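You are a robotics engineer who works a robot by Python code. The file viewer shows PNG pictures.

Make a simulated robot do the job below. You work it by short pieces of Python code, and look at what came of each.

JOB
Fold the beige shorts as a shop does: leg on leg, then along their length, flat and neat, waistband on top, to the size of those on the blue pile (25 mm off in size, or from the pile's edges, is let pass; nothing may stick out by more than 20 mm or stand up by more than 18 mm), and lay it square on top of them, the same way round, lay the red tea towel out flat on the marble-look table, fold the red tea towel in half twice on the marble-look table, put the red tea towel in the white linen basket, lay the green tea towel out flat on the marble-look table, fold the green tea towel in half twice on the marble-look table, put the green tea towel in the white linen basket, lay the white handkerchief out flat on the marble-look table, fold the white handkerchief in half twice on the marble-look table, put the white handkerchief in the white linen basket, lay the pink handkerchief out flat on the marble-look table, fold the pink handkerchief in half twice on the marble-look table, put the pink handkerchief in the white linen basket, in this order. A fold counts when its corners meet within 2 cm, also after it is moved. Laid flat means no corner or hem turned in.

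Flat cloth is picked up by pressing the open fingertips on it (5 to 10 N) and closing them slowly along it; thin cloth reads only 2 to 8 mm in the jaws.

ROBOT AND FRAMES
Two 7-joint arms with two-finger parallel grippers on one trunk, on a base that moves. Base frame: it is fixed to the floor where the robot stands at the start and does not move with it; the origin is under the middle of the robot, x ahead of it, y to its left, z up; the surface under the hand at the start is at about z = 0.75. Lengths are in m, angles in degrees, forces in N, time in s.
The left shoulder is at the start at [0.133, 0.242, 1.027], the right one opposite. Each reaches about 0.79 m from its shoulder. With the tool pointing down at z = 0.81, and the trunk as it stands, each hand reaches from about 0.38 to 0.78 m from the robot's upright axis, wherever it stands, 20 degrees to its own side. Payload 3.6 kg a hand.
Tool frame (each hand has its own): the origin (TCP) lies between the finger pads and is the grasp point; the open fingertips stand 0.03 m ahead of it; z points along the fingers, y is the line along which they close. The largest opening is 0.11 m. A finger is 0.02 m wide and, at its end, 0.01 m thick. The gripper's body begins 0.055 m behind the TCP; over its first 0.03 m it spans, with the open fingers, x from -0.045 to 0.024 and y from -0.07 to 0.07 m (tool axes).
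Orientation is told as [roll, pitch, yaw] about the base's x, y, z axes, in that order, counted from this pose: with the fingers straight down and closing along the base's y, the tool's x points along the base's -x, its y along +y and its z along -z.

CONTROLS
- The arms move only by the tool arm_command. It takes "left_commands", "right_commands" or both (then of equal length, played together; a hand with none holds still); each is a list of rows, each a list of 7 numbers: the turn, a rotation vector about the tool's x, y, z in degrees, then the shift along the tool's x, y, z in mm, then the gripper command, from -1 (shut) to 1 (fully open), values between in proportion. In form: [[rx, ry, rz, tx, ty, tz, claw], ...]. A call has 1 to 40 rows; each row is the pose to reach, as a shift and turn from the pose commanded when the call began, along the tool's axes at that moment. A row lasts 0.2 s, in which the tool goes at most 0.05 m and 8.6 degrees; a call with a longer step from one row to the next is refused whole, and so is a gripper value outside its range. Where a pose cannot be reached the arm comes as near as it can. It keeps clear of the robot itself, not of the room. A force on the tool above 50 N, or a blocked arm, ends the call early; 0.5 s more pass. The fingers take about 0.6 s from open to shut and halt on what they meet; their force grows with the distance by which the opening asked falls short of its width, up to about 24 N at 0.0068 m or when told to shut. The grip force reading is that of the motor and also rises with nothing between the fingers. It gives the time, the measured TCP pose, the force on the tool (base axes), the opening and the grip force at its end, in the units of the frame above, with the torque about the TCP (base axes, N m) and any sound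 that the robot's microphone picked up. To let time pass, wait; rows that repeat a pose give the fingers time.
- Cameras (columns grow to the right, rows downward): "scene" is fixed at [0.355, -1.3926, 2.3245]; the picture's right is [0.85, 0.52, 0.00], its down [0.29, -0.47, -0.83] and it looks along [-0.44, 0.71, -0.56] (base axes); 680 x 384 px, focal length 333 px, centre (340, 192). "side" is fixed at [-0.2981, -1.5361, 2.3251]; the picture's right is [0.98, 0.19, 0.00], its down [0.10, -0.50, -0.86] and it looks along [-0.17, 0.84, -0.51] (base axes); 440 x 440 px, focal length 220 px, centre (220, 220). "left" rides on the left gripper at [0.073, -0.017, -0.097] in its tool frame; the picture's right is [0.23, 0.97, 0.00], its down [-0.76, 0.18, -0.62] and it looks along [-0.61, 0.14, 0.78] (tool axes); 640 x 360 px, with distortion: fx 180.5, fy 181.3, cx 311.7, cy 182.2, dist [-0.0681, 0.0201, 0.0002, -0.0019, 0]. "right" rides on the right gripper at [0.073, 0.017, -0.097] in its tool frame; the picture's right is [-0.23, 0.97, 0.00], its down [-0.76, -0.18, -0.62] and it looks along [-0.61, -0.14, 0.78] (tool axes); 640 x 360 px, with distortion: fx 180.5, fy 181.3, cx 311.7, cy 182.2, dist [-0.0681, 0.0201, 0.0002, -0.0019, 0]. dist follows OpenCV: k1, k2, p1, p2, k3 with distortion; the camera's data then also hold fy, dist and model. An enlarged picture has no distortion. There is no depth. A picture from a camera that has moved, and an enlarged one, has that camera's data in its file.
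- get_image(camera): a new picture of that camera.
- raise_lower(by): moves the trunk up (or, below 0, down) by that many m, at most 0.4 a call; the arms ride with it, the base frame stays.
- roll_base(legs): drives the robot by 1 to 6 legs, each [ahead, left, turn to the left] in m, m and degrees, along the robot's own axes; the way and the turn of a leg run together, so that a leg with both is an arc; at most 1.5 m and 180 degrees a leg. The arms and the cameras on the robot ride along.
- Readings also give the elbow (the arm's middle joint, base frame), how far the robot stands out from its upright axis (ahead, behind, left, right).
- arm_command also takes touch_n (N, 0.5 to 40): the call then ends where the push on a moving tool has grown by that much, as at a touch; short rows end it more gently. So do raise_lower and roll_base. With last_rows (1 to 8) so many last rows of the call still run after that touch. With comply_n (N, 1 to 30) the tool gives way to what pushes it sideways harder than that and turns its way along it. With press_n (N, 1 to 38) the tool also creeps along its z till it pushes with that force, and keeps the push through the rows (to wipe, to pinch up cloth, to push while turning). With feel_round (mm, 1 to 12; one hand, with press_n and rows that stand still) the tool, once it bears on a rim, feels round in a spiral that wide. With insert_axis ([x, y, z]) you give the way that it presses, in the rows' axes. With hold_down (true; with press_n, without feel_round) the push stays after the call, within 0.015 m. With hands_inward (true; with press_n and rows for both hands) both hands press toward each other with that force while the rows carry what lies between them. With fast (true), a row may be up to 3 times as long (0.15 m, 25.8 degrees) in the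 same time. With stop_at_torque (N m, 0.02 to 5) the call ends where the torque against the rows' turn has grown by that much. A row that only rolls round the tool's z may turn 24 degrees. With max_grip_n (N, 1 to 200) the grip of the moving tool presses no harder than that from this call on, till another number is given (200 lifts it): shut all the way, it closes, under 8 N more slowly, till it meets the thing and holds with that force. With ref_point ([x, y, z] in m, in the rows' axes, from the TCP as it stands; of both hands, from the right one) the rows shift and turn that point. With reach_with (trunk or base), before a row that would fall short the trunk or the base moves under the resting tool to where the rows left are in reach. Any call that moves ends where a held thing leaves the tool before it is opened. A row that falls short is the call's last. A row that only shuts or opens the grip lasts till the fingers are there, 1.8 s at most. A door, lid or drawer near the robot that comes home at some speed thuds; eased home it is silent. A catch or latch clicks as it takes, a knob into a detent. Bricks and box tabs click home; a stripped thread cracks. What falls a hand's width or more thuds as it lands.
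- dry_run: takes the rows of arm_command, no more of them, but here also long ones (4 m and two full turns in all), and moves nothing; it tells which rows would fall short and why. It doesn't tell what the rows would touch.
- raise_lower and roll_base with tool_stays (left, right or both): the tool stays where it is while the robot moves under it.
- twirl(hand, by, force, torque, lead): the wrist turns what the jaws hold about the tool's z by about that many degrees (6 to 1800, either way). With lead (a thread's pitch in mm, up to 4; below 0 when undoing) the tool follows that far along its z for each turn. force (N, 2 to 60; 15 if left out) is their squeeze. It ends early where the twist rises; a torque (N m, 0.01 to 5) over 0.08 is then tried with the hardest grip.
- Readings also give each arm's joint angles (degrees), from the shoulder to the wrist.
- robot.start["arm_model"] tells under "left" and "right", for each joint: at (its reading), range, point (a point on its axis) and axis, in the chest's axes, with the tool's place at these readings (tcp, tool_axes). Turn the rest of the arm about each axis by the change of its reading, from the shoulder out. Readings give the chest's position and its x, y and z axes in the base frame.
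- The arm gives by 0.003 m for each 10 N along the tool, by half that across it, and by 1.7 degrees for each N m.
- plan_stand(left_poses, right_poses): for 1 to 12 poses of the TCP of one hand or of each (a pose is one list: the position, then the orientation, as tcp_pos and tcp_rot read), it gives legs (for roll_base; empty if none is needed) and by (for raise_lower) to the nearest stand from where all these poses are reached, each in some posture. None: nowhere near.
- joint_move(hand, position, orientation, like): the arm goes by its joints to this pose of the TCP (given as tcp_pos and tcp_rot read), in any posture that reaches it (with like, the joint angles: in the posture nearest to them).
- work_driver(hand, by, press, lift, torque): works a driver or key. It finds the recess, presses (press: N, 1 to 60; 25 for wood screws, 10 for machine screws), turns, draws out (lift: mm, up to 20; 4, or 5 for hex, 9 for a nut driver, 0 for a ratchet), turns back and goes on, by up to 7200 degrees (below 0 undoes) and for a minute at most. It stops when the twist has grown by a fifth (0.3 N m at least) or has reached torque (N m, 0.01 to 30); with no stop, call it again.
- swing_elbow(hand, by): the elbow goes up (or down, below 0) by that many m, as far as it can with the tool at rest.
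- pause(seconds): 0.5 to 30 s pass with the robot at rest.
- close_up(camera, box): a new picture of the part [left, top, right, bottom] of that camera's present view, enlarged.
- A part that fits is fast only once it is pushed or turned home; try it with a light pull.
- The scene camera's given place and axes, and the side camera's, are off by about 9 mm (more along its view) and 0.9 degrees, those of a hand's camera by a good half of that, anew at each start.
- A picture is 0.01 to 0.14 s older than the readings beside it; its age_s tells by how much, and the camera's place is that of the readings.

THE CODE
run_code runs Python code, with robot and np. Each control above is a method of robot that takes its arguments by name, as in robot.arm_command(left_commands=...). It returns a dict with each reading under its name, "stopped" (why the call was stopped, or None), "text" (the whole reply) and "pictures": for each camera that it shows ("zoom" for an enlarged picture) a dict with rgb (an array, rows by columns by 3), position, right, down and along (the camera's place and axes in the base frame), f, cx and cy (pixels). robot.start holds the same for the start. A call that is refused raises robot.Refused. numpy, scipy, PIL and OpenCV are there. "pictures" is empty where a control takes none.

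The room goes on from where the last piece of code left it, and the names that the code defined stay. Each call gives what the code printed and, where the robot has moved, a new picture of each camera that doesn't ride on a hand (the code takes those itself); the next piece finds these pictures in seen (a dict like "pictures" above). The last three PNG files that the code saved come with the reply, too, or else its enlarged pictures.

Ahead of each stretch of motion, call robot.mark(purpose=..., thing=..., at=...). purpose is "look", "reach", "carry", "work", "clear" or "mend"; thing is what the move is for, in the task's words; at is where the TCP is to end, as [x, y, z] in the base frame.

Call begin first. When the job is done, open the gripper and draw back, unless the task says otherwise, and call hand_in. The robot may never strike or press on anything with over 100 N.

Request:
begin()

```text
The code runs in /workdir/runs/start0.
t: 0.0
left_tcp_pos: [0.3824, 0.4226, 1.0436]
left_tcp_rot: [0.1, -0.1, -0.5]
left_force: [0.0, 0.0, 0.0]
left_ft_torque: [0.0, 0.0, 0.0]
left_grip_width: 0.11
left_gripper_force: 0.1
left_joint angles: [122.9, -19.6, 62.6, 115.5, 4.2, 145.4, 16.8]
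left_elbow: [0.4231, 0.161, 1.116]
right_tcp_pos: [0.3444, 0.0568, 1.0176]
right_tcp_rot: [-0.1, 0.1, 0.1]
right_force: [0.0, 0.0, 0.0]
right_ft_torque: [0.0, 0.0, 0.0]
right_grip_width: 0.11
right_gripper_force: 0.0
right_joint angles: [135.6, 1.8, -78.1, 106.0, -98.4, 114.9, -110.1]
right_elbow: [0.4091, -0.2229, 1.1753]
trunk travel left (down, up): [-0.147, 0.616]
robot x, y, heading: [0.0004, -0.0005, 0.0]
stands out: [0.49, 0.27, 0.5, 0.3]
chest position: [0.1148, 0.0001, 1.0331]
chest axes: [[0.9483, 0.0, -0.3173], [0.0, 1.0, -0.0001], [0.3173, 0.0001, 0.9483]]
at 0 s; pictures: scene, side
```

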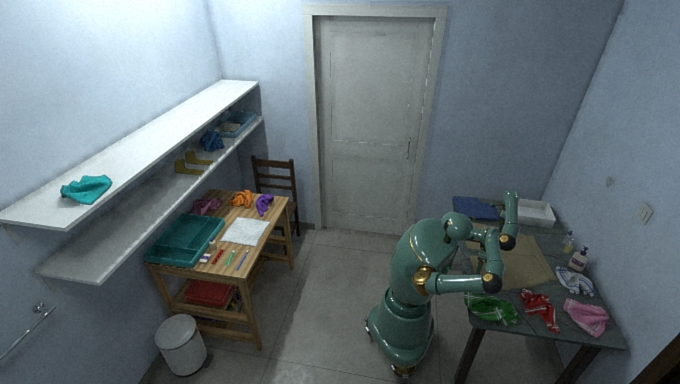

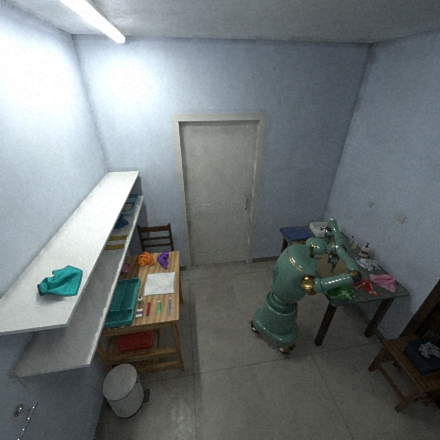

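```python
import numpy as np, cv2
from PIL import Image
def sv(p,name,scale=1):
    a=p['rgb'] if isinstance(p,dict) else p
    im=Image.fromarray(np.asarray(a).astype(np.uint8))
    if scale!=1: im=im.resize((int(im.width*scale),int(im.height*scale)),Image.LANCZOS)
    im.save(name)
print(robot.start.keys())
for k,v in robot.start.items():
    if k not in('pictures',): print(k, str(v)[:1500])
r=robot.close_up(camera='scene',box=[430,170,650,350])
p=r['pictures']['zoom']; print({k:(v if k!='rgb' else v.shape) for k,v in p.items()})
sv(p,'a.png')
L=robot.get_image(camera='left')['pictures']['left'];R=robot.get_image(camera='right')['pictures']['right']
print({k:(v if k!='rgb' else v.shape) for k,v in L.items()})
print({k:(v if k!='rgb' else v.shape) for k,v in R.items()})
sv(L,'l.png',2);sv(R,'r.png',2)
```

```text
dict_keys(['stopped', 'text', 't', 'left_tcp_pos', 'left_tcp_rot', 'left_force', 'left_ft_torque', 'left_grip_width', 'left_gripper_force', 'left_joint angles', 'left_elbow', 'right_tcp_pos', 'right_tcp_rot', 'right_force', 'right_ft_torque', 'right_grip_width', 'right_gripper_force', 'right_joint angles', 'right_elbow', 'trunk travel left (down, up)', 'robot x, y, heading', 'stands out', 'chest position', 'chest axes', 'pictures', 'arm_model'])
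stopped None
text t: 0.0
left_tcp_pos: [0.3824, 0.4226, 1.0436]
left_tcp_rot: [0.1, -0.1, -0.5]
left_force: [0.0, 0.0, 0.0]
left_ft_torque: [0.0, 0.0, 0.0]
left_grip_width: 0.11
left_gripper_force: 0.1
left_joint angles: [122.9, -19.6, 62.6, 115.5, 4.2, 145.4, 16.8]
left_elbow: [0.4231, 0.161, 1.116]
right_tcp_pos: [0.3444, 0.0568, 1.0176]
right_tcp_rot: [-0.1, 0.1, 0.1]
right_force: [0.0, 0.0, 0.0]
right_ft_torque: [0.0, 0.0, 0.0]
right_grip_width: 0.11
right_gripper_force: 0.0
right_joint angles: [135.6, 1.8, -78.1, 106.0, -98.4, 114.9, -110.1]
right_elbow: [0.4091, -0.2229, 1.1753]
trunk travel left (down, up): [-0.147, 0.616]
robot x, y, heading: [0.0004, -0.0005, 0.0]
stands out: [0.49, 0.27, 0.5, 0.3]
chest position: [0.1148, 0.0001, 1.0331]
chest axes: [[0.9483, 0.0, -0.3173], [0.0, 1.0, -0.0001], [0.3173, 0.0001, 0.9483]]
t 0.0
left_tcp_pos [0.3824, 0.4226, 1.0436]
left_tcp_rot [0.1, -0.1, -0.5]
left_force [0.0, 0.0, 0.0]
left_ft_torque [0.0, 0.0, 0.0]
left_grip_width 0.11
left_gripper_force 0.1
left_joint angles [122.9, -19.6, 62.6, 115.5, 4.2, 145.4, 16.8]
left_elbow [0.4231, 0.161, 1.116]
right_tcp_pos [0.3444, 0.0568, 1.0176]
right_tcp_rot [-0.1, 0.1, 0.1]
right_force [0.0, 0.0, 0.0]
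right_ft_torque [0.0, 0.0, 0.0]
right_grip_width 0.11
right_gripper_force 0.0
right_joint angles [135.6, 1.8, -78.1, 106.0, -98.4, 114.9, -110.1]
right_elbow [0.4091, -0.2229, 1.1753]
trunk travel left (down, up) [-0.147, 0.616]
robot x, y, heading [0.0004, -0.0005, 0.0]
stands out [0.49, 0.27, 0.5, 0.3]
chest position [0.1148, 0.0001, 1.0331]
chest axes [[0.9483, 0.0, -0.3173], [0.0, 1.0, -0.0001], [0.3173, 0.0001, 0.9483]]
arm_model {'left': {'at': [122.85, -19.61, 62.65, 115.48, 4.18, 145.43, 16.83], 'range': [[-66.0, 170.0], [-23.0, 147.0], [-147.0, 147.0], [2.0, 144.0], [-164.0, 164.0], [-164.0, 164.0], [-172.0, 172.0]], 'point': [[0.0192, 0.1736, 0.0001], [0.0192, 0.2416, 0.0001], [0.0933, 0.2102, 0.048], [0.266, 0.1613, 0.1757], [0.2556, 0.2458, 0.2213], [0.1891, 0.422, 0.2751], [0.2067, 0.4221, 0.223]], 'axis': [[0.0, -1.0, -0.0001], [-0.543, -0.0001, 0.8397], [-0.791, 0.3356, -0.5115], [-0.6118, -0.4329, 0.6621], [0.3396, -0.8996, -0.2745], [-0.4036, -0.8274, 0.3904], [-0.3195, -0.0015, 0.9476]], 'slides': [False, False, False, False, False, False, False], 'tcp': [0.2498, 0.4223, 0.095], 'tool_axes': [[-0.9476, 0.0085, -0.3195], [0.0075, 1.0, 0.0041], [0.3195, 0.0015, -0.9476]]}, 'right': {'at': [135.58, 1.85, -78.08, 106.04, -98.42, 114.9, -110.13], 'range': [[-66.0, 170.0], [-23.0, 147.0], [-147.0, 147.0], [2.0, 144.0], [-164.0, 164.0], [-164.0, 164.0], [-172.0, 172.0]], 'point': [[0.0192, -0.1738, 0.0001], [0.0192, -0.2418, 0.0001], [0.0847, -0.2448, 0.0669], [0.2337, -0.2234, 0.2278], [0.2233, -0.129, 0.2458], [0.1619, 0.0568, 0.2386], [0.1793, 0.0568, 0.1864]], 'axis': [[0.0, -1.0, -0.0001], [0.7147, 0.0001, -0.6994], [0.699, -0.0323, 0.7144], [-0.704, -0.2065, 0.6795], [-0.3138, 0.9488, -0.0368], [-0.6134, 0.2959, -0.7322], [0.3164, -0.0012, -0.9486]], 'slides':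 [False, False, False, False, False, False, False], 'tcp': [0.222, 0.0566, 0.0584], 'tool_axes': [[-0.9486, -0.0019, -0.3164], [-0.0
{'position': array([ 0.355 , -1.3926,  2.3245]), 'right': array([0.8515, 0.5244, 0.    ]), 'down': array([ 0.2912, -0.4729, -0.8316]), 'along': array([-0.436 ,  0.7081, -0.5554]), 'f': 709.9, 'cx': -45.3, 'cy': 46.9, 'age_s': 0.089, 'rgb': (384, 680, 3)}
{'position': array([0.3068, 0.4047, 1.1408]), 'right': array([-0.2177,  0.976 , -0.0012]), 'down': array([0.7621, 0.1708, 0.6246]), 'along': array([ 0.6098,  0.1351, -0.781 ]), 'f': 180.5, 'cx': 311.7, 'cy': 182.2, 'fy': 181.3, 'dist': array([-0.0681,  0.0201,  0.0002, -0.0019,  0.    ]), 'model': 'radial', 'age_s': 0.051, 'rgb': (360, 640, 3)}
{'position': array([0.271 , 0.0725, 1.115 ]), 'right': array([ 0.2265,  0.974 , -0.0037]), 'down': array([ 0.7626, -0.175 ,  0.6228]), 'along': array([ 0.606 , -0.1439, -0.7824]), 'f': 180.5, 'cx': 311.7, 'cy': 182.2, 'fy': 181.3, 'dist': array([-0.0681,  0.0201,  0.0002, -0.0019,  0.    ]), 'model': 'radial', 'age_s': 0.031, 'rgb': (360, 640, 3)}
at 0 s; pictures: a.png, l.png, r.png
```

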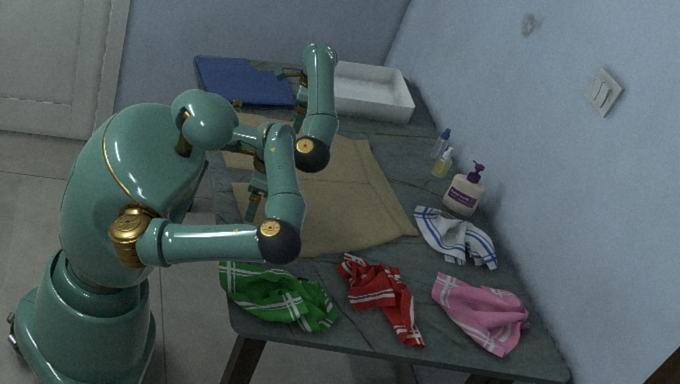

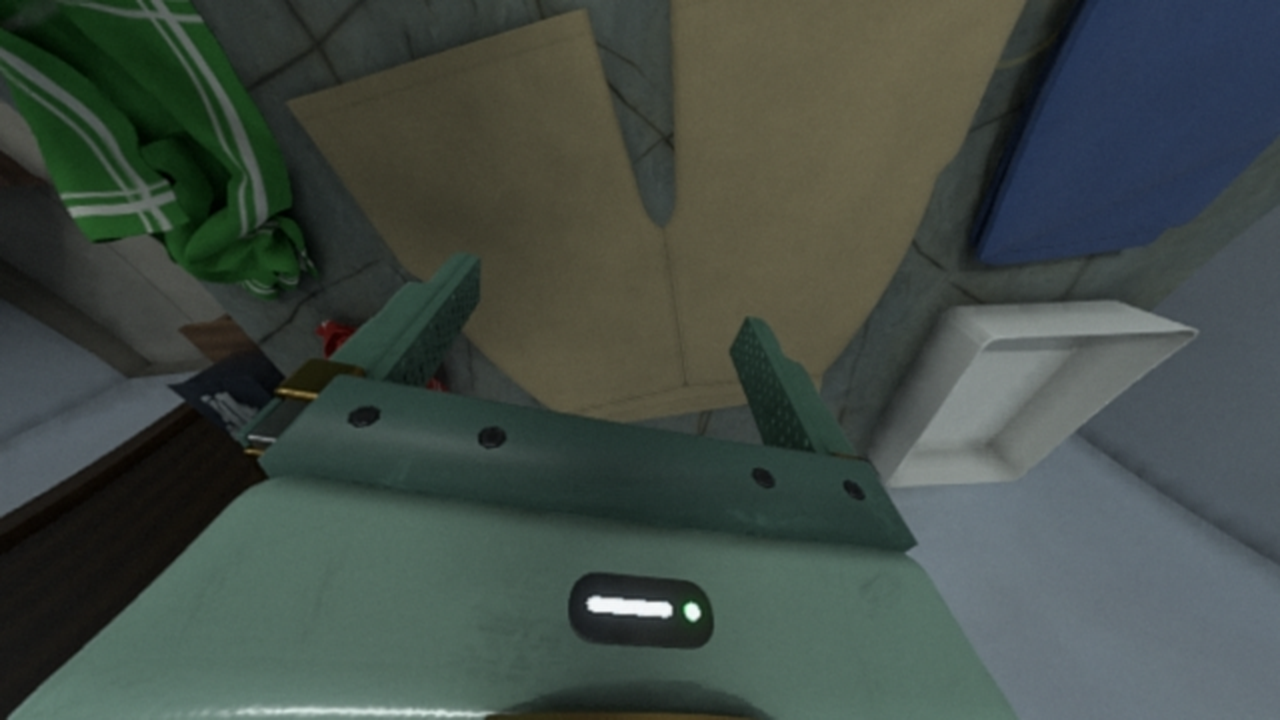

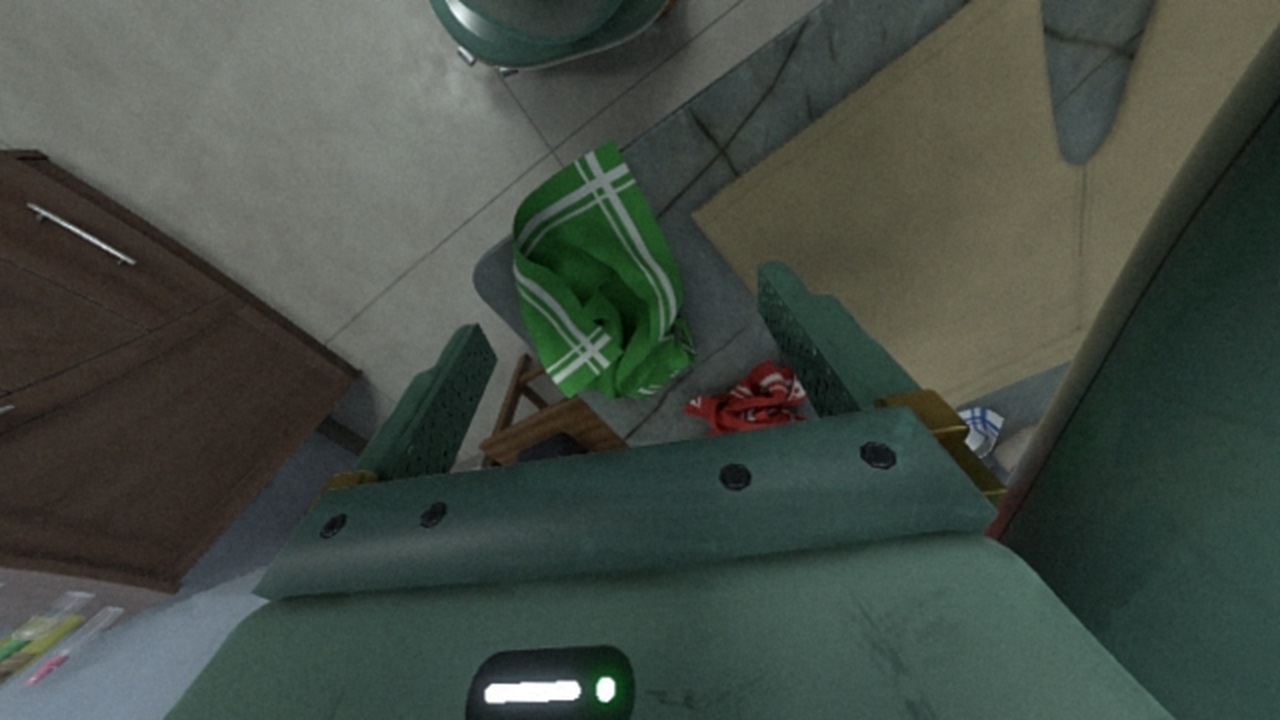

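```python
from scipy.spatial.transform import Rotation as Rot
def proj(p,X):
    X=np.asarray(X,float); d=X-np.asarray(p['position'])
    x=d@np.asarray(p['right']); y=d@np.asarray(p['down']); z=d@np.asarray(p['along'])
    z=np.where(z<1e-3,1e-3,z)
    x=x/z;y=y/z
    if 'dist' in p:
        k1,k2,p1,p2,k3=p['dist']; r2=x*x+y*y
        bad=r2>6.5
        f=1+k1*r2+k2*r2**2+k3*r2**3
        xd=x*f+2*p1*x*y+p2*(r2+2*x*x); yd=y*f+p1*(r2+2*y*y)+2*p2*x*y
        x=np.where(bad,1e3,xd);y=yd
    return np.stack([p['cx']+p['f']*x,p['cy']+p.get('fy',p['f'])*y],-1)
def ray(p,u,v):
    x=(u-p['cx'])/p['f']; y=(v-p['cy'])/p.get('fy',p['f'])
    if 'dist' in p:
        k1,k2,p1,p2,k3=p['dist']; xd,yd=x,y
        for i in range(50):
            r2=x*x+y*y; f=1+k1*r2+k2*r2**2+k3*r2**3
            x=(xd-2*p1*x*y-p2*(r2+2*x*x))/f; y=(yd-p1*(r2+2*y*y)-2*p2*x*y)/f
    d=x*np.asarray(p['right'])+y*np.asarray(p['down'])+np.asarray(p['along'])
    return d/np.linalg.norm(d)
def hit(p,u,v,z=0.75):
    d=ray(p,u,v); o=np.asarray(p['position']); return o+d*(z-o[2])/d[2]
def ortho(p,x0,x1,y0,y1,z=0.75,res=0.001,grid=0.1,gain=1.0):
    # picture: up = +x, left = +y
    xs=np.arange(x1,x0,-res); ys=np.arange(y1,y0,-res)
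    Xg,Yg=np.meshgrid(xs,ys,indexing='ij')
    uv=proj(p,np.stack([Xg,Yg,np.full_like(Xg,z)],-1)).astype(np.float32)
    im=cv2.remap(np.ascontiguousarray(p['rgb']).astype(np.uint8),uv[...,0],uv[...,1],cv2.INTER_CUBIC)
    im=np.clip(im.astype(float)*gain,0,255).astype(np.uint8)
    if grid:
        ov=im.copy()
        for gx in np.arange(np.ceil(x0/grid-1e-6)*grid,x1,grid):
            r=int(round((x1-gx)/res)); cv2.line(ov,(0,r),(im.shape[1],r),(255,255,0),1)
        for gy in np.arange(np.ceil(y0/grid-1e-6)*grid,y1,grid):
            c=int(round((y1-gy)/res)); cv2.line(ov,(c,0),(c,im.shape[0]),(255,255,0),1)
        im=cv2.addWeighted(ov,0.3,im,0.7,0)
        for gx in np.arange(np.ceil(x0/grid-1e-6)*grid,x1,grid):
            r=int(round((x1-gx)/res)); cv2.putText(im,'x%.2f'%gx,(2,r-2),0,0.4,(255,255,0),1)
        for gy in np.arange(np.ceil(y0/grid-1e-6)*grid,y1,grid):
            c=int(round((y1-gy)/res)); cv2.putText(im,'y%.2f'%gy,(c+2,12),0,0.4,(255,255,0),1)
    return im
def zoom(cam,box): return robot.close_up(camera=cam,box=box)['pictures']['zoom']
def pic(cam): return robot.get_image(camera=cam)['pictures'][cam]
L0,R0=L,R
Z0=zoom('scene',[440,180,640,350])
sv(ortho(Z0,-0.1,1.2,-0.5,1.2,res=0.0016,gain=1.4),'a.png')
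sv(ortho(L,-0.1,1.2,-0.5,1.2,res=0.0016,gain=1.4),'l.png')
sv(ortho(R,-0.1,1.2,-0.5,1.2,res=0.0016,gain=1.4),'r.png')
```

```text
at 0 s; pictures: a.png, l.png, r.png
```

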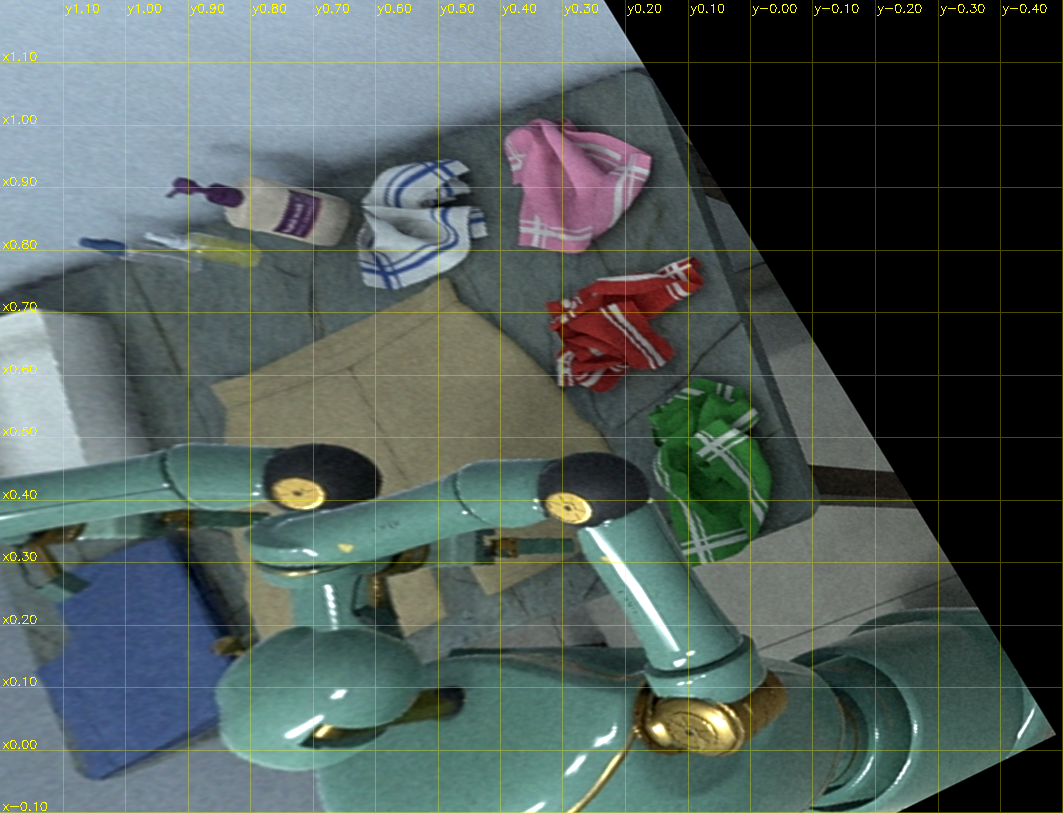

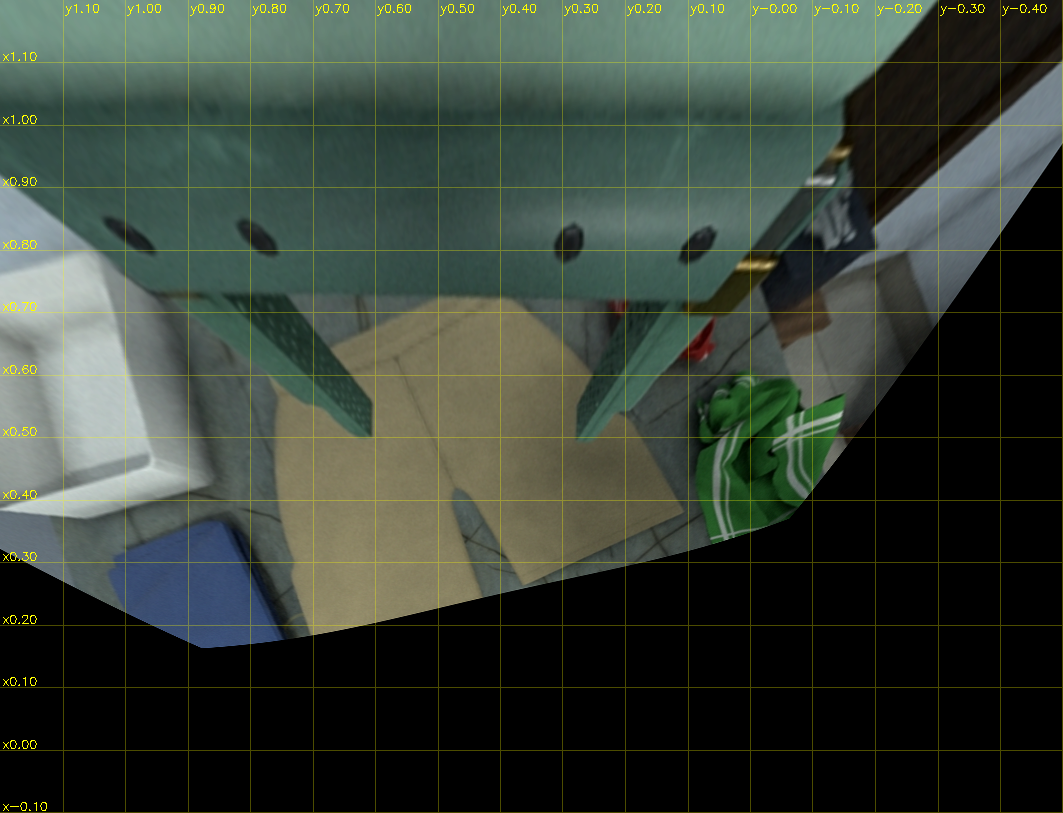

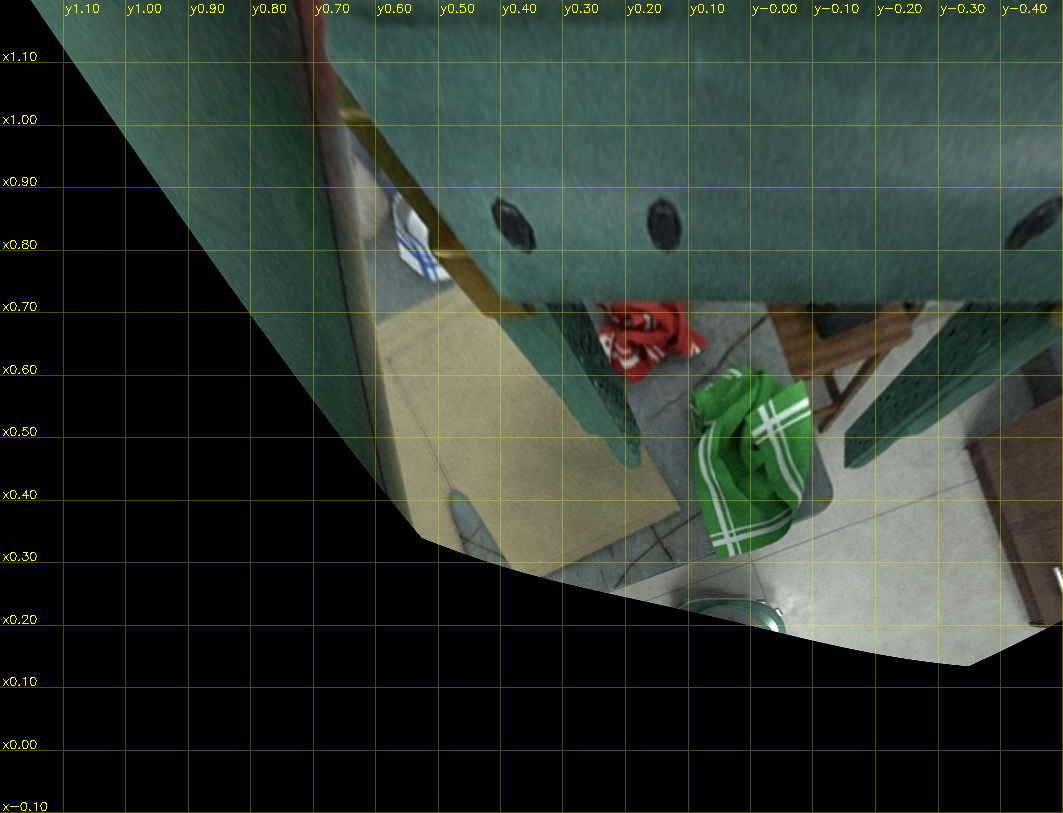

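```python
import time
Z1=zoom('scene',[445,185,565,253]); sv(Z1,'a.png',2)
Z2=zoom('side',[270,205,390,325]); sv(Z2,'b.png',2)
Z3=zoom('left',[440,0,640,180]); sv(Z3,'c.png',2)
print({k:(v if k!='rgb' else v.shape) for k,v in Z3.items()})
```

```text
{'position': array([0.3068, 0.4047, 1.1408]), 'right': array([-0.2177,  0.976 , -0.0012]), 'down': array([0.7621, 0.1708, 0.6246]), 'along': array([ 0.6098,  0.1351, -0.781 ]), 'f': 338.7, 'cx': -116.4, 'cy': 362.6, 'age_s': 0.051, 'rgb': (358, 640, 3)}
at 0 s; pictures: a.png, b.png, c.png
```

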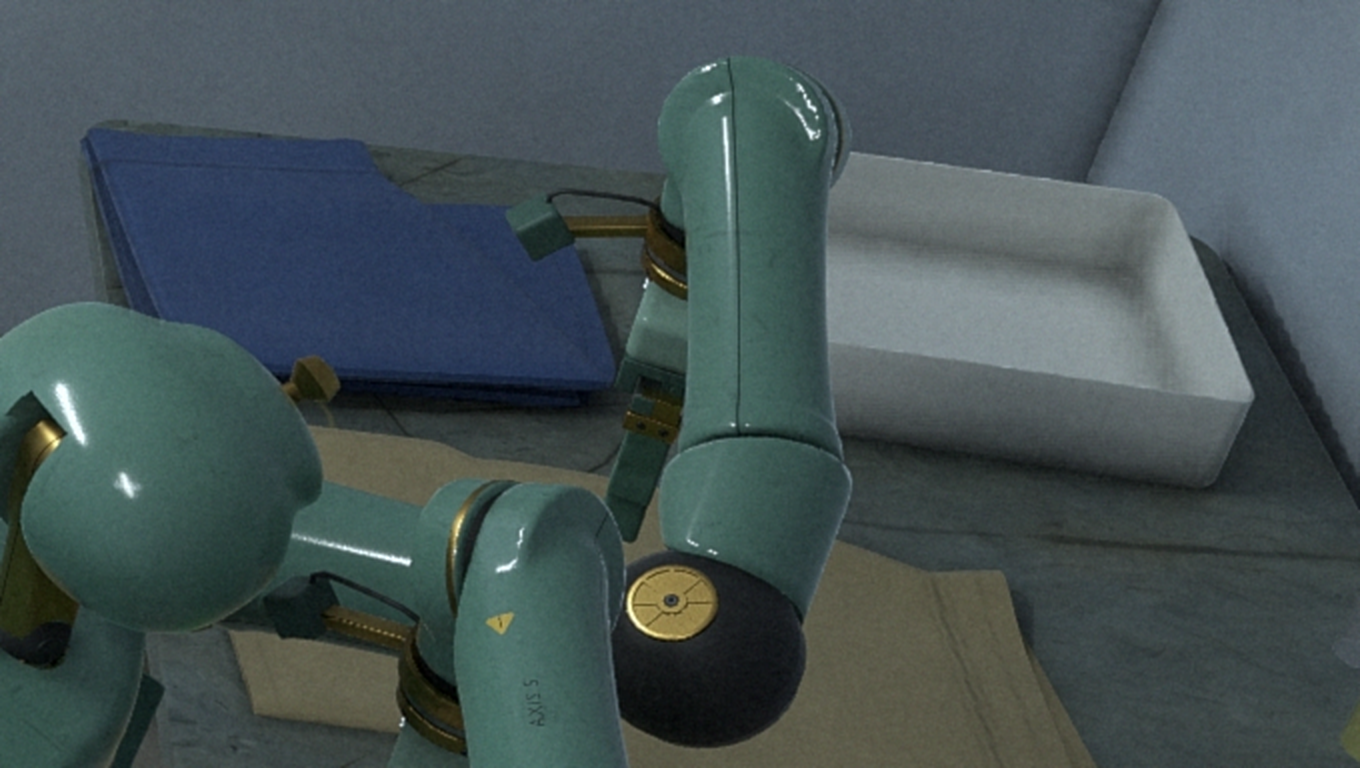

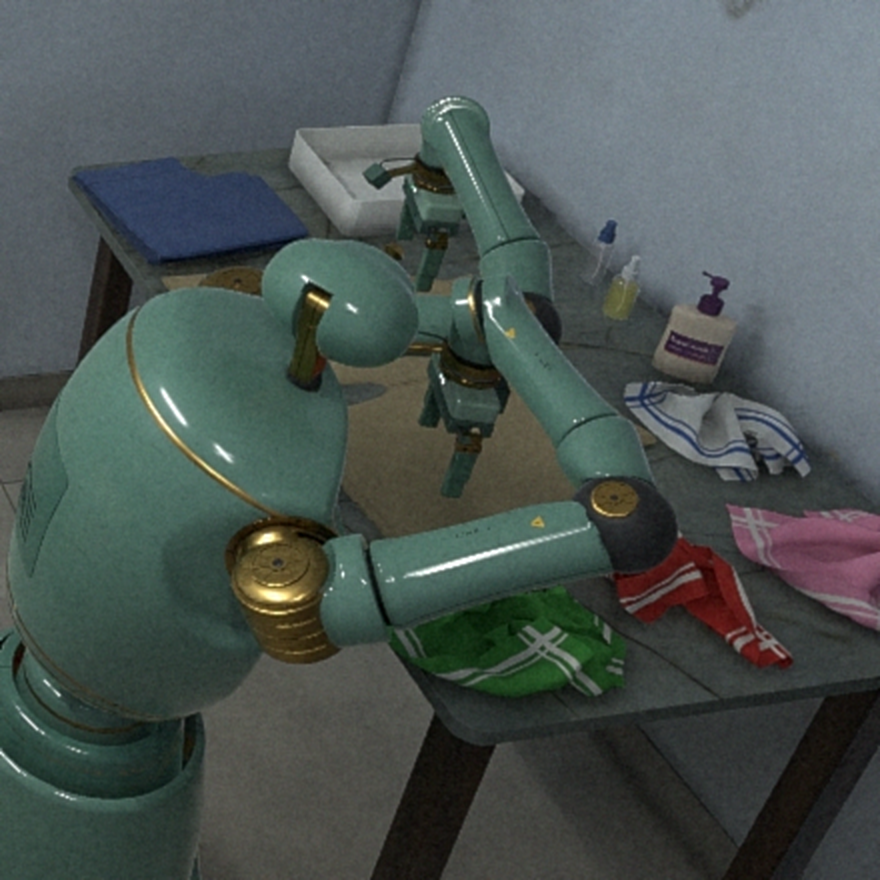

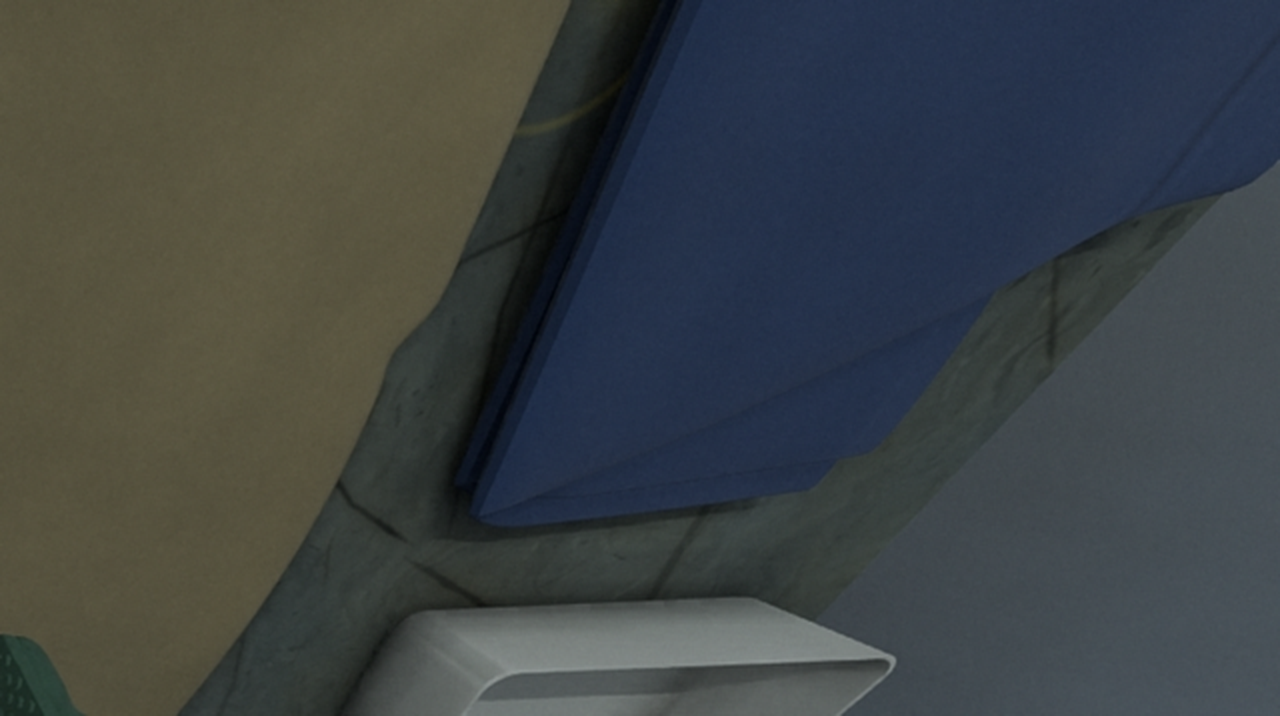

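```python
TH=np.radians(20.0)
def T2B(u,w,z=0.75): return np.array([u*np.cos(TH)-w*np.sin(TH),u*np.sin(TH)+w*np.cos(TH),z])
def B2T(P): P=np.asarray(P); return np.array([P[0]*np.cos(TH)+P[1]*np.sin(TH),-P[0]*np.sin(TH)+P[1]*np.cos(TH),P[2]])
def avg(fn,n=4):
    ps=[fn() for i in range(n)]; p=dict(ps[0]); p['rgb']=np.mean([q['rgb'].astype(float) for q in ps],0); return p
def orthoT(p,u0,u1,w0,w1,z=0.75,res=0.001,grid=0.1,gain=1.0,alpha=0.25):
    us=u1-res*np.arange(int(round((u1-u0)/res))); ws=w1-res*np.arange(int(round((w1-w0)/res)))
    U,W=np.meshgrid(us,ws,indexing='ij')
    X=np.stack([U*np.cos(TH)-W*np.sin(TH),U*np.sin(TH)+W*np.cos(TH),np.full_like(U,z)],-1)
    uv=proj(p,X).astype(np.float32)
    im=cv2.remap(np.ascontiguousarray(p['rgb']).astype(np.float32),uv[...,0],uv[...,1],cv2.INTER_CUBIC)
    im=np.clip(im*gain,0,255).astype(np.uint8)
    if grid: im=gridT(im,u0,u1,w0,w1,res,grid,alpha)
    return im
def gridT(im,u0,u1,w0,w1,res,grid=0.1,alpha=0.25):
    ov=im.copy()
    gu=np.arange(np.ceil(u0/grid-1e-6)*grid,u1,grid); gw=np.arange(np.ceil(w0/grid-1e-6)*grid,w1,grid)
    for g in gu:
        r=int(round((u1-g)/res)); cv2.line(ov,(0,r),(im.shape[1],r),(255,255,0),1)
    for g in gw:
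        c=int(round((w1-g)/res)); cv2.line(ov,(c,0),(c,im.shape[0]),(255,255,0),1)
    im=cv2.addWeighted(ov,alpha,im,1-alpha,0)
    for g in gu:
        r=int(round((u1-g)/res)); cv2.putText(im,'u%.2f'%g,(2,r-2),0,0.4,(255,255,0),1)
    for g in gw:
        c=int(round((w1-g)/res)); cv2.putText(im,'%.2f'%g,(c+2,12),0,0.4,(255,255,0),1)
    return im
L0=avg(lambda:pic('left'));R0=avg(lambda:pic('right'))
S0=avg(lambda:zoom('scene',[440,185,640,365])); D0=avg(lambda:zoom('side',[270,205,420,325]))
Z1=avg(lambda:zoom('scene',[445,185,565,253])); Z2=avg(lambda:zoom('side',[270,205,345,265]))
sv(orthoT(S0,0.2,1.2,-0.35,1.25,res=0.00125,gain=1.5),'a.png')
sv(orthoT(D0,0.2,1.2,-0.35,1.25,res=0.00125,gain=1.5),'b.png')
sv(orthoT(L0,0.2,1.2,-0.35,1.25,res=0.00125,gain=1.5),'c.png')
```

```text
at 0 s; pictures: a.png, b.png, c.png
```

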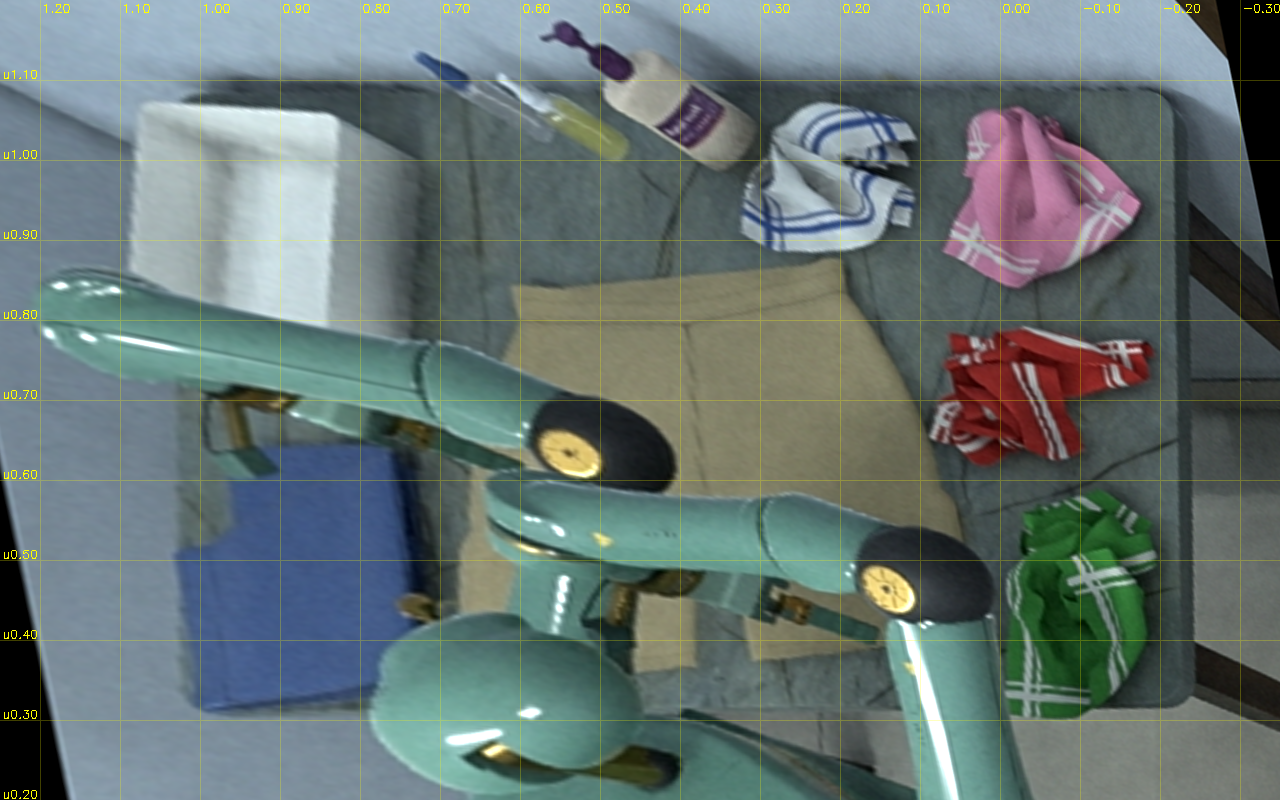

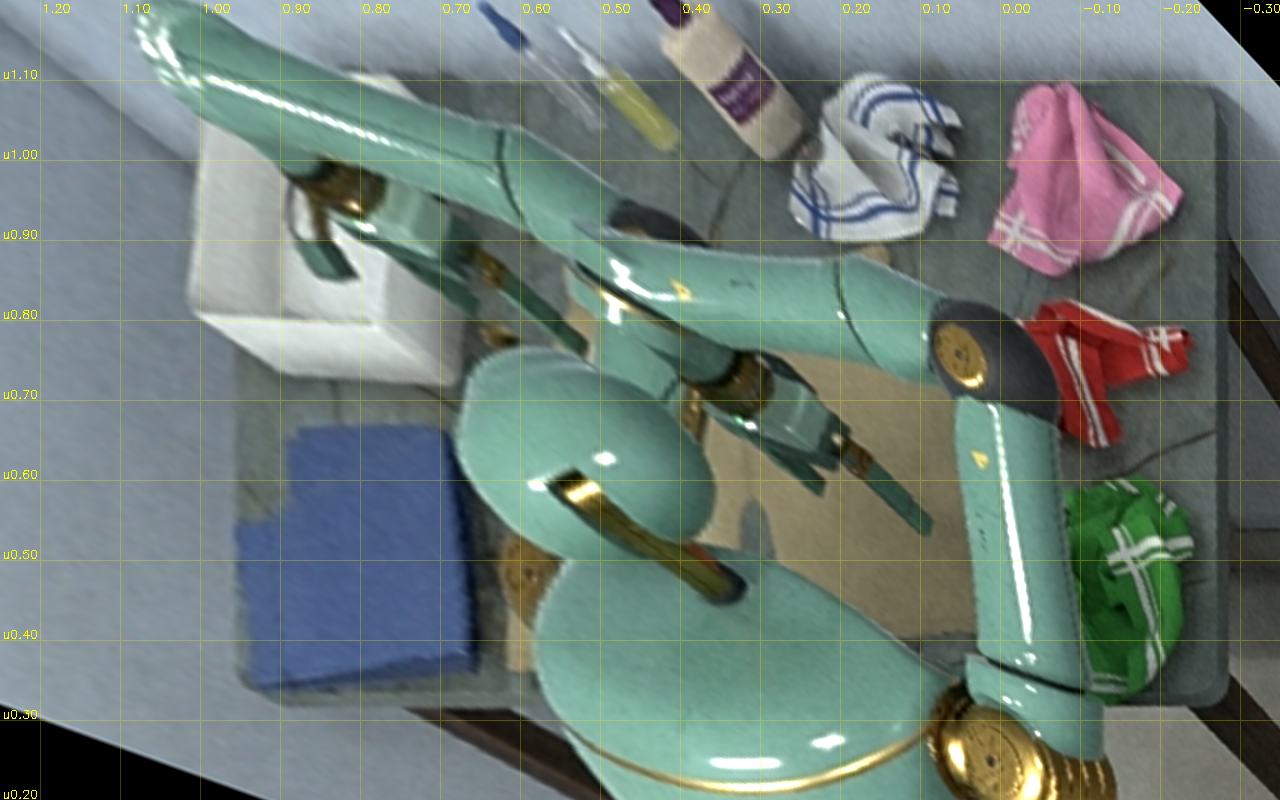

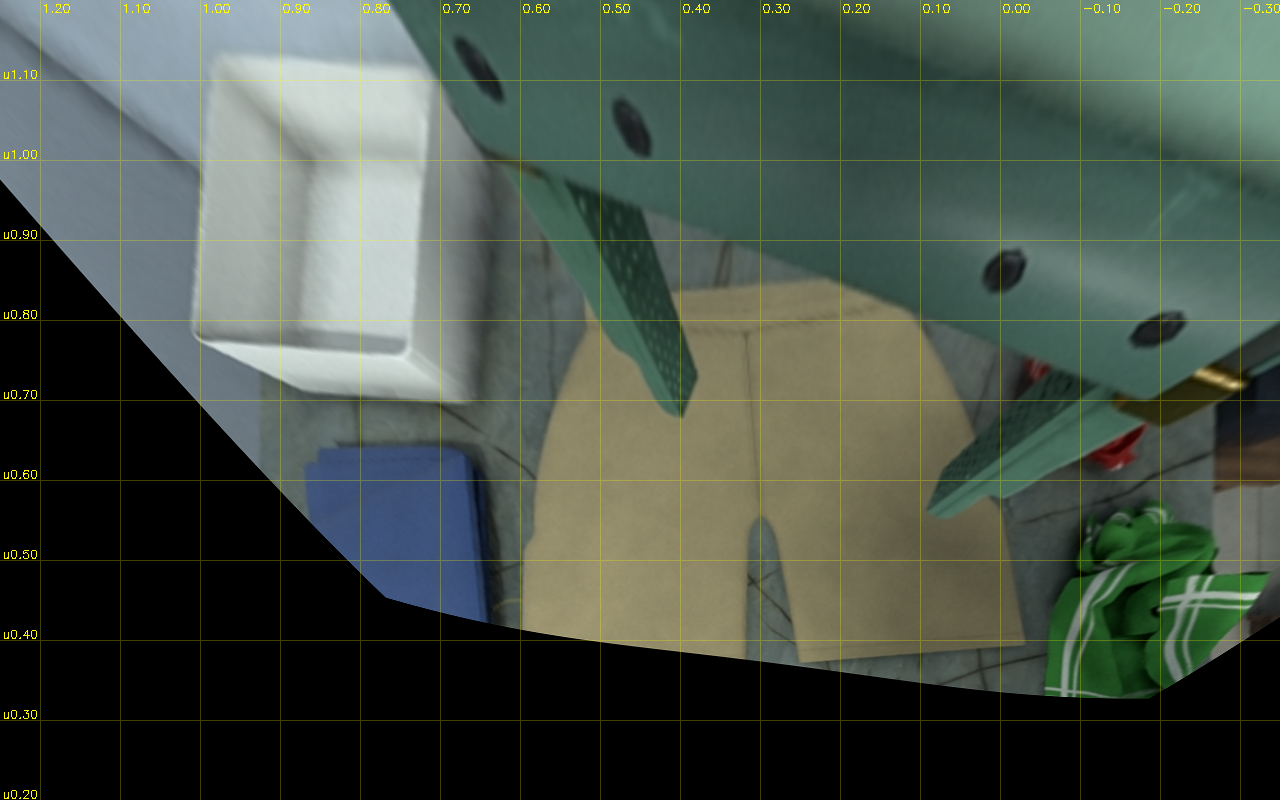

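```python
from scipy.spatial.transform import Slerp
from scipy.interpolate import PchipInterpolator
RB=np.diag([-1.,1,-1]); RT=Rot.from_euler('z',TH).as_matrix()
def rpy2R(r): return Rot.from_euler('xyz',r,degrees=True).as_matrix()@RB
def R2rpy(R): return Rot.from_matrix(R@RB).as_euler('xyz',degrees=True)
def ori(yaw=0,lu=0,lw=0):
    # yaw in table frame; (lu,lw): lean of the fingertips toward +u/+w in degrees. returns base-frame R
    Rl=Rot.from_rotvec(np.radians([lw,-lu,0])).as_matrix()
    return RT@Rl@Rot.from_euler('z',yaw,degrees=True).as_matrix()@RB
ST=dict(robot.start)
def upd(r):
    for k,v in r.items():
        if k not in('pictures',): ST[k]=v
    return r
def meas(h): return np.array(ST[h+'_tcp_pos'],float),rpy2R(ST[h+'_tcp_rot'])
def tipT(h):
    p,R=meas(h); return B2T(p+0.03*R[:,2])
GR={'left':1.0,'right':1.0}
def g(mm): return float(np.clip(mm/55.0-1,-1,1))
def W(u,w,z,R,gr=None): return (T2B(u,w,z),R,gr)   # fingertip waypoint
def rows_from(h,poses,base=None):
    p0,R0_=base if base is not None else meas(h)
    out=[]
    for tip,R,gr in poses:
        p=tip-0.03*R[:,2]
        rv=Rot.from_matrix(R0_.T@R).as_rotvec(degrees=True)
        out.append([*map(float,rv),*map(float,R0_.T@(p-p0)*1000),float(gr)])
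    return out
def plan(wl=None,wr=None,step=0.04,rot=7.5,start=None,ease=True):
    hs=[(h,w) for h,w in (('left',wl),('right',wr)) if w]
    n=len(hs[0][1]); data={}
    for h,w in hs:
        assert len(w)==n
        p,R=start[h] if start else meas(h)
        P=[p+0.03*R[:,2]];Rs=[R];G=[GR[h]]
        for tip,Rw,gr in w:
            P.append(P[-1] if tip is None else tip);Rs.append(Rs[-1] if Rw is None else Rw);G.append(G[-1] if gr is None else gr)
        data[h]=(np.array(P),Rot.from_matrix(np.array(Rs)),np.array(G))
    steps=np.broadcast_to(step,(n,))
    d=np.zeros(n)
    for h,(P,Rs,G) in data.items():
        for i in range(n):
            d[i]=max(d[i],np.linalg.norm(P[i+1]-P[i])/steps[i],np.degrees((Rs[i].inv()*Rs[i+1]).magnitude())/rot,abs(G[i+1]-G[i])/0.6,0.3)
    t=np.r_[0,np.cumsum(d)]
    N=int(np.ceil(t[-1]))+(1 if ease else 0)
    while True:
        v=np.ones(N)
        if ease and N>=4: v[0]=0.55;v[-1]=0.45
        ts=np.cumsum(v)/v.sum()*t[-1]; ts[-1]=t[-1]
        res={};ok=True
        for h,(P,Rs,G) in data.items():
            pp=PchipInterpolator(t,P)(ts); rr=Slerp(t,Rs)(np.minimum(ts,t[-1])); gg=np.interp(ts,t,G)
            res[h]=[(pp[i],rr[i].as_matrix(),gg[i]) for i in range(N)]
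            tc=np.array([P[0]-0.03*Rs[0].as_matrix()[:,2]]+[a-0.03*b[:,2] for a,b,c in res[h]])
            ra=Rot.concatenate([Rs[0],rr])
            if np.linalg.norm(np.diff(tc,axis=0),axis=1).max()>0.048 or np.degrees((ra[:-1].inv()*ra[1:]).magnitude()).max()>8.2: ok=False
        if ok: return res
        N+=1
def dry(wl=None,wr=None,**k):
    res=plan(wl,wr,**k); N=len(next(iter(res.values())))
    idx=list(range(N)) if N<=40 else list(np.round(np.linspace(0,N-1,40)).astype(int))
    r=robot.dry_run(**{h+'_commands':rows_from(h,[res[h][i] for i in idx]) for h in res})
    print('dry',N,'rows:',r['text']); return r
def show():
    for h in('left','right'):
        print(h,'tip',np.round(tipT(h),4),'rot',ST[h+'_tcp_rot'],'F',ST[h+'_force'],'w',ST[h+'_grip_width'],'gf',ST[h+'_gripper_force'],'elb',np.round(B2T(ST[h+'_elbow']),3),'q',ST[h+'_joint angles'])
    b=ST['robot x, y, heading']; print('t',ST['t'],'base',np.round(B2T([b[0],b[1],0])[:2],3),round(b[2]-20,1),'chest',np.round(B2T(ST['chest position']),3),'stopped',ST['stopped'])
def extra(r):
    keys=[k for k in r.keys()]
    ls=[l for l in r['text'].split('\n') if not any(l.startswith(k+':') for k in robot.start.keys())]
    if ls: print('  >>',' | '.join(ls))
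def go(wl=None,wr=None,step=0.04,rot=7.5,quiet=False,ease=True,**kw):
    res=plan(wl,wr,step,rot,ease=ease); N=len(next(iter(res.values())))
    nc=int(np.ceil(N/40)); i=0
    for c in range(nc):
        j=int(round(N*(c+1)/nc))
        r=upd(robot.arm_command(**{h+'_commands':rows_from(h,res[h][i:j]) for h in res},**kw)); extra(r)
        for h in res: GR[h]=float(res[h][j-1][2])
        i=j
        if r['stopped']: break
    if not quiet: show()
    return r
def mark(purpose,thing,tip): robot.mark(purpose=purpose,thing=thing,at=[float(x) for x in (T2B(*tip)+[0,0,0.03])])
print(ori(0,20,0)[:,2],RT@[1,0,0],ori(0,0,20)[:,2])
show()
r=dry([W(0.82,0.16,0.87,ori(0,20,0)),W(0.83,0.165,0.755,ori(0,20,0))],[W(0.42,0.0,0.87,ori(0)),W(0.42,0.0,0.755,ori(0))])
print(r.keys())
for px in [(370,232),(430,240),(300,225)]: print(B2T(hit(robot.start['pictures']['scene'],*px,z=0)))
sv(zoom('scene',[340,200,540,384]),'a.png',2)
sv(orthoT(R0,0.25,0.95,-0.3,0.5,res=0.0008,gain=1.5),'b.png')
```

```text
[ 0.3213938   0.11697778 -0.93969262] [0.93969262 0.34202014 0.        ] [-0.11697778  0.3213938  -0.93969262]
left tip [0.5039 0.2664 1.0136] rot [0.1, -0.1, -0.5] F [0.0, 0.0, 0.0] w 0.11 gf 0.1 elb [0.453 0.007 1.116] q [122.9, -19.6, 62.6, 115.5, 4.2, 145.4, 16.8]
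right tip [ 0.343  -0.0644  0.9876] rot [-0.1, 0.1, 0.1] F [0.0, 0.0, 0.0] w 0.11 gf 0.0 elb [ 0.308 -0.349  1.175] q [135.6, 1.8, -78.1, 106.0, -98.4, 114.9, -110.1]
t 0.0 base [ 0.    -0.001] -20.0 chest [ 0.108 -0.039  1.033] stopped None
dry 16 rows: left hand would fall short: row 3 (row 3: the arm would meet the other arm; short by 0.034 m and 2.0 degrees; another posture of the arm reaches the last pose; with reach_with the robot looks for a place from which the rows are in reach)
right hand would fall short: row 2, 3 (row 2: the arm would meet the other arm; short by 0.014 m and 2.0 degrees; another posture of the arm reaches the last pose; with reach_with the robot looks for a place from which the rows are in reach)
dict_keys(['stopped', 'text', 'left hand would fall short', 'right hand would fall short', 'pictures'])
[-0.37600958  1.29155302  0.        ]
[0.24798101 1.29105235 0.        ]
[-1.14178513  1.25339529  0.        ]
at 0 s; pictures: scene, side, a.png, b.png
```

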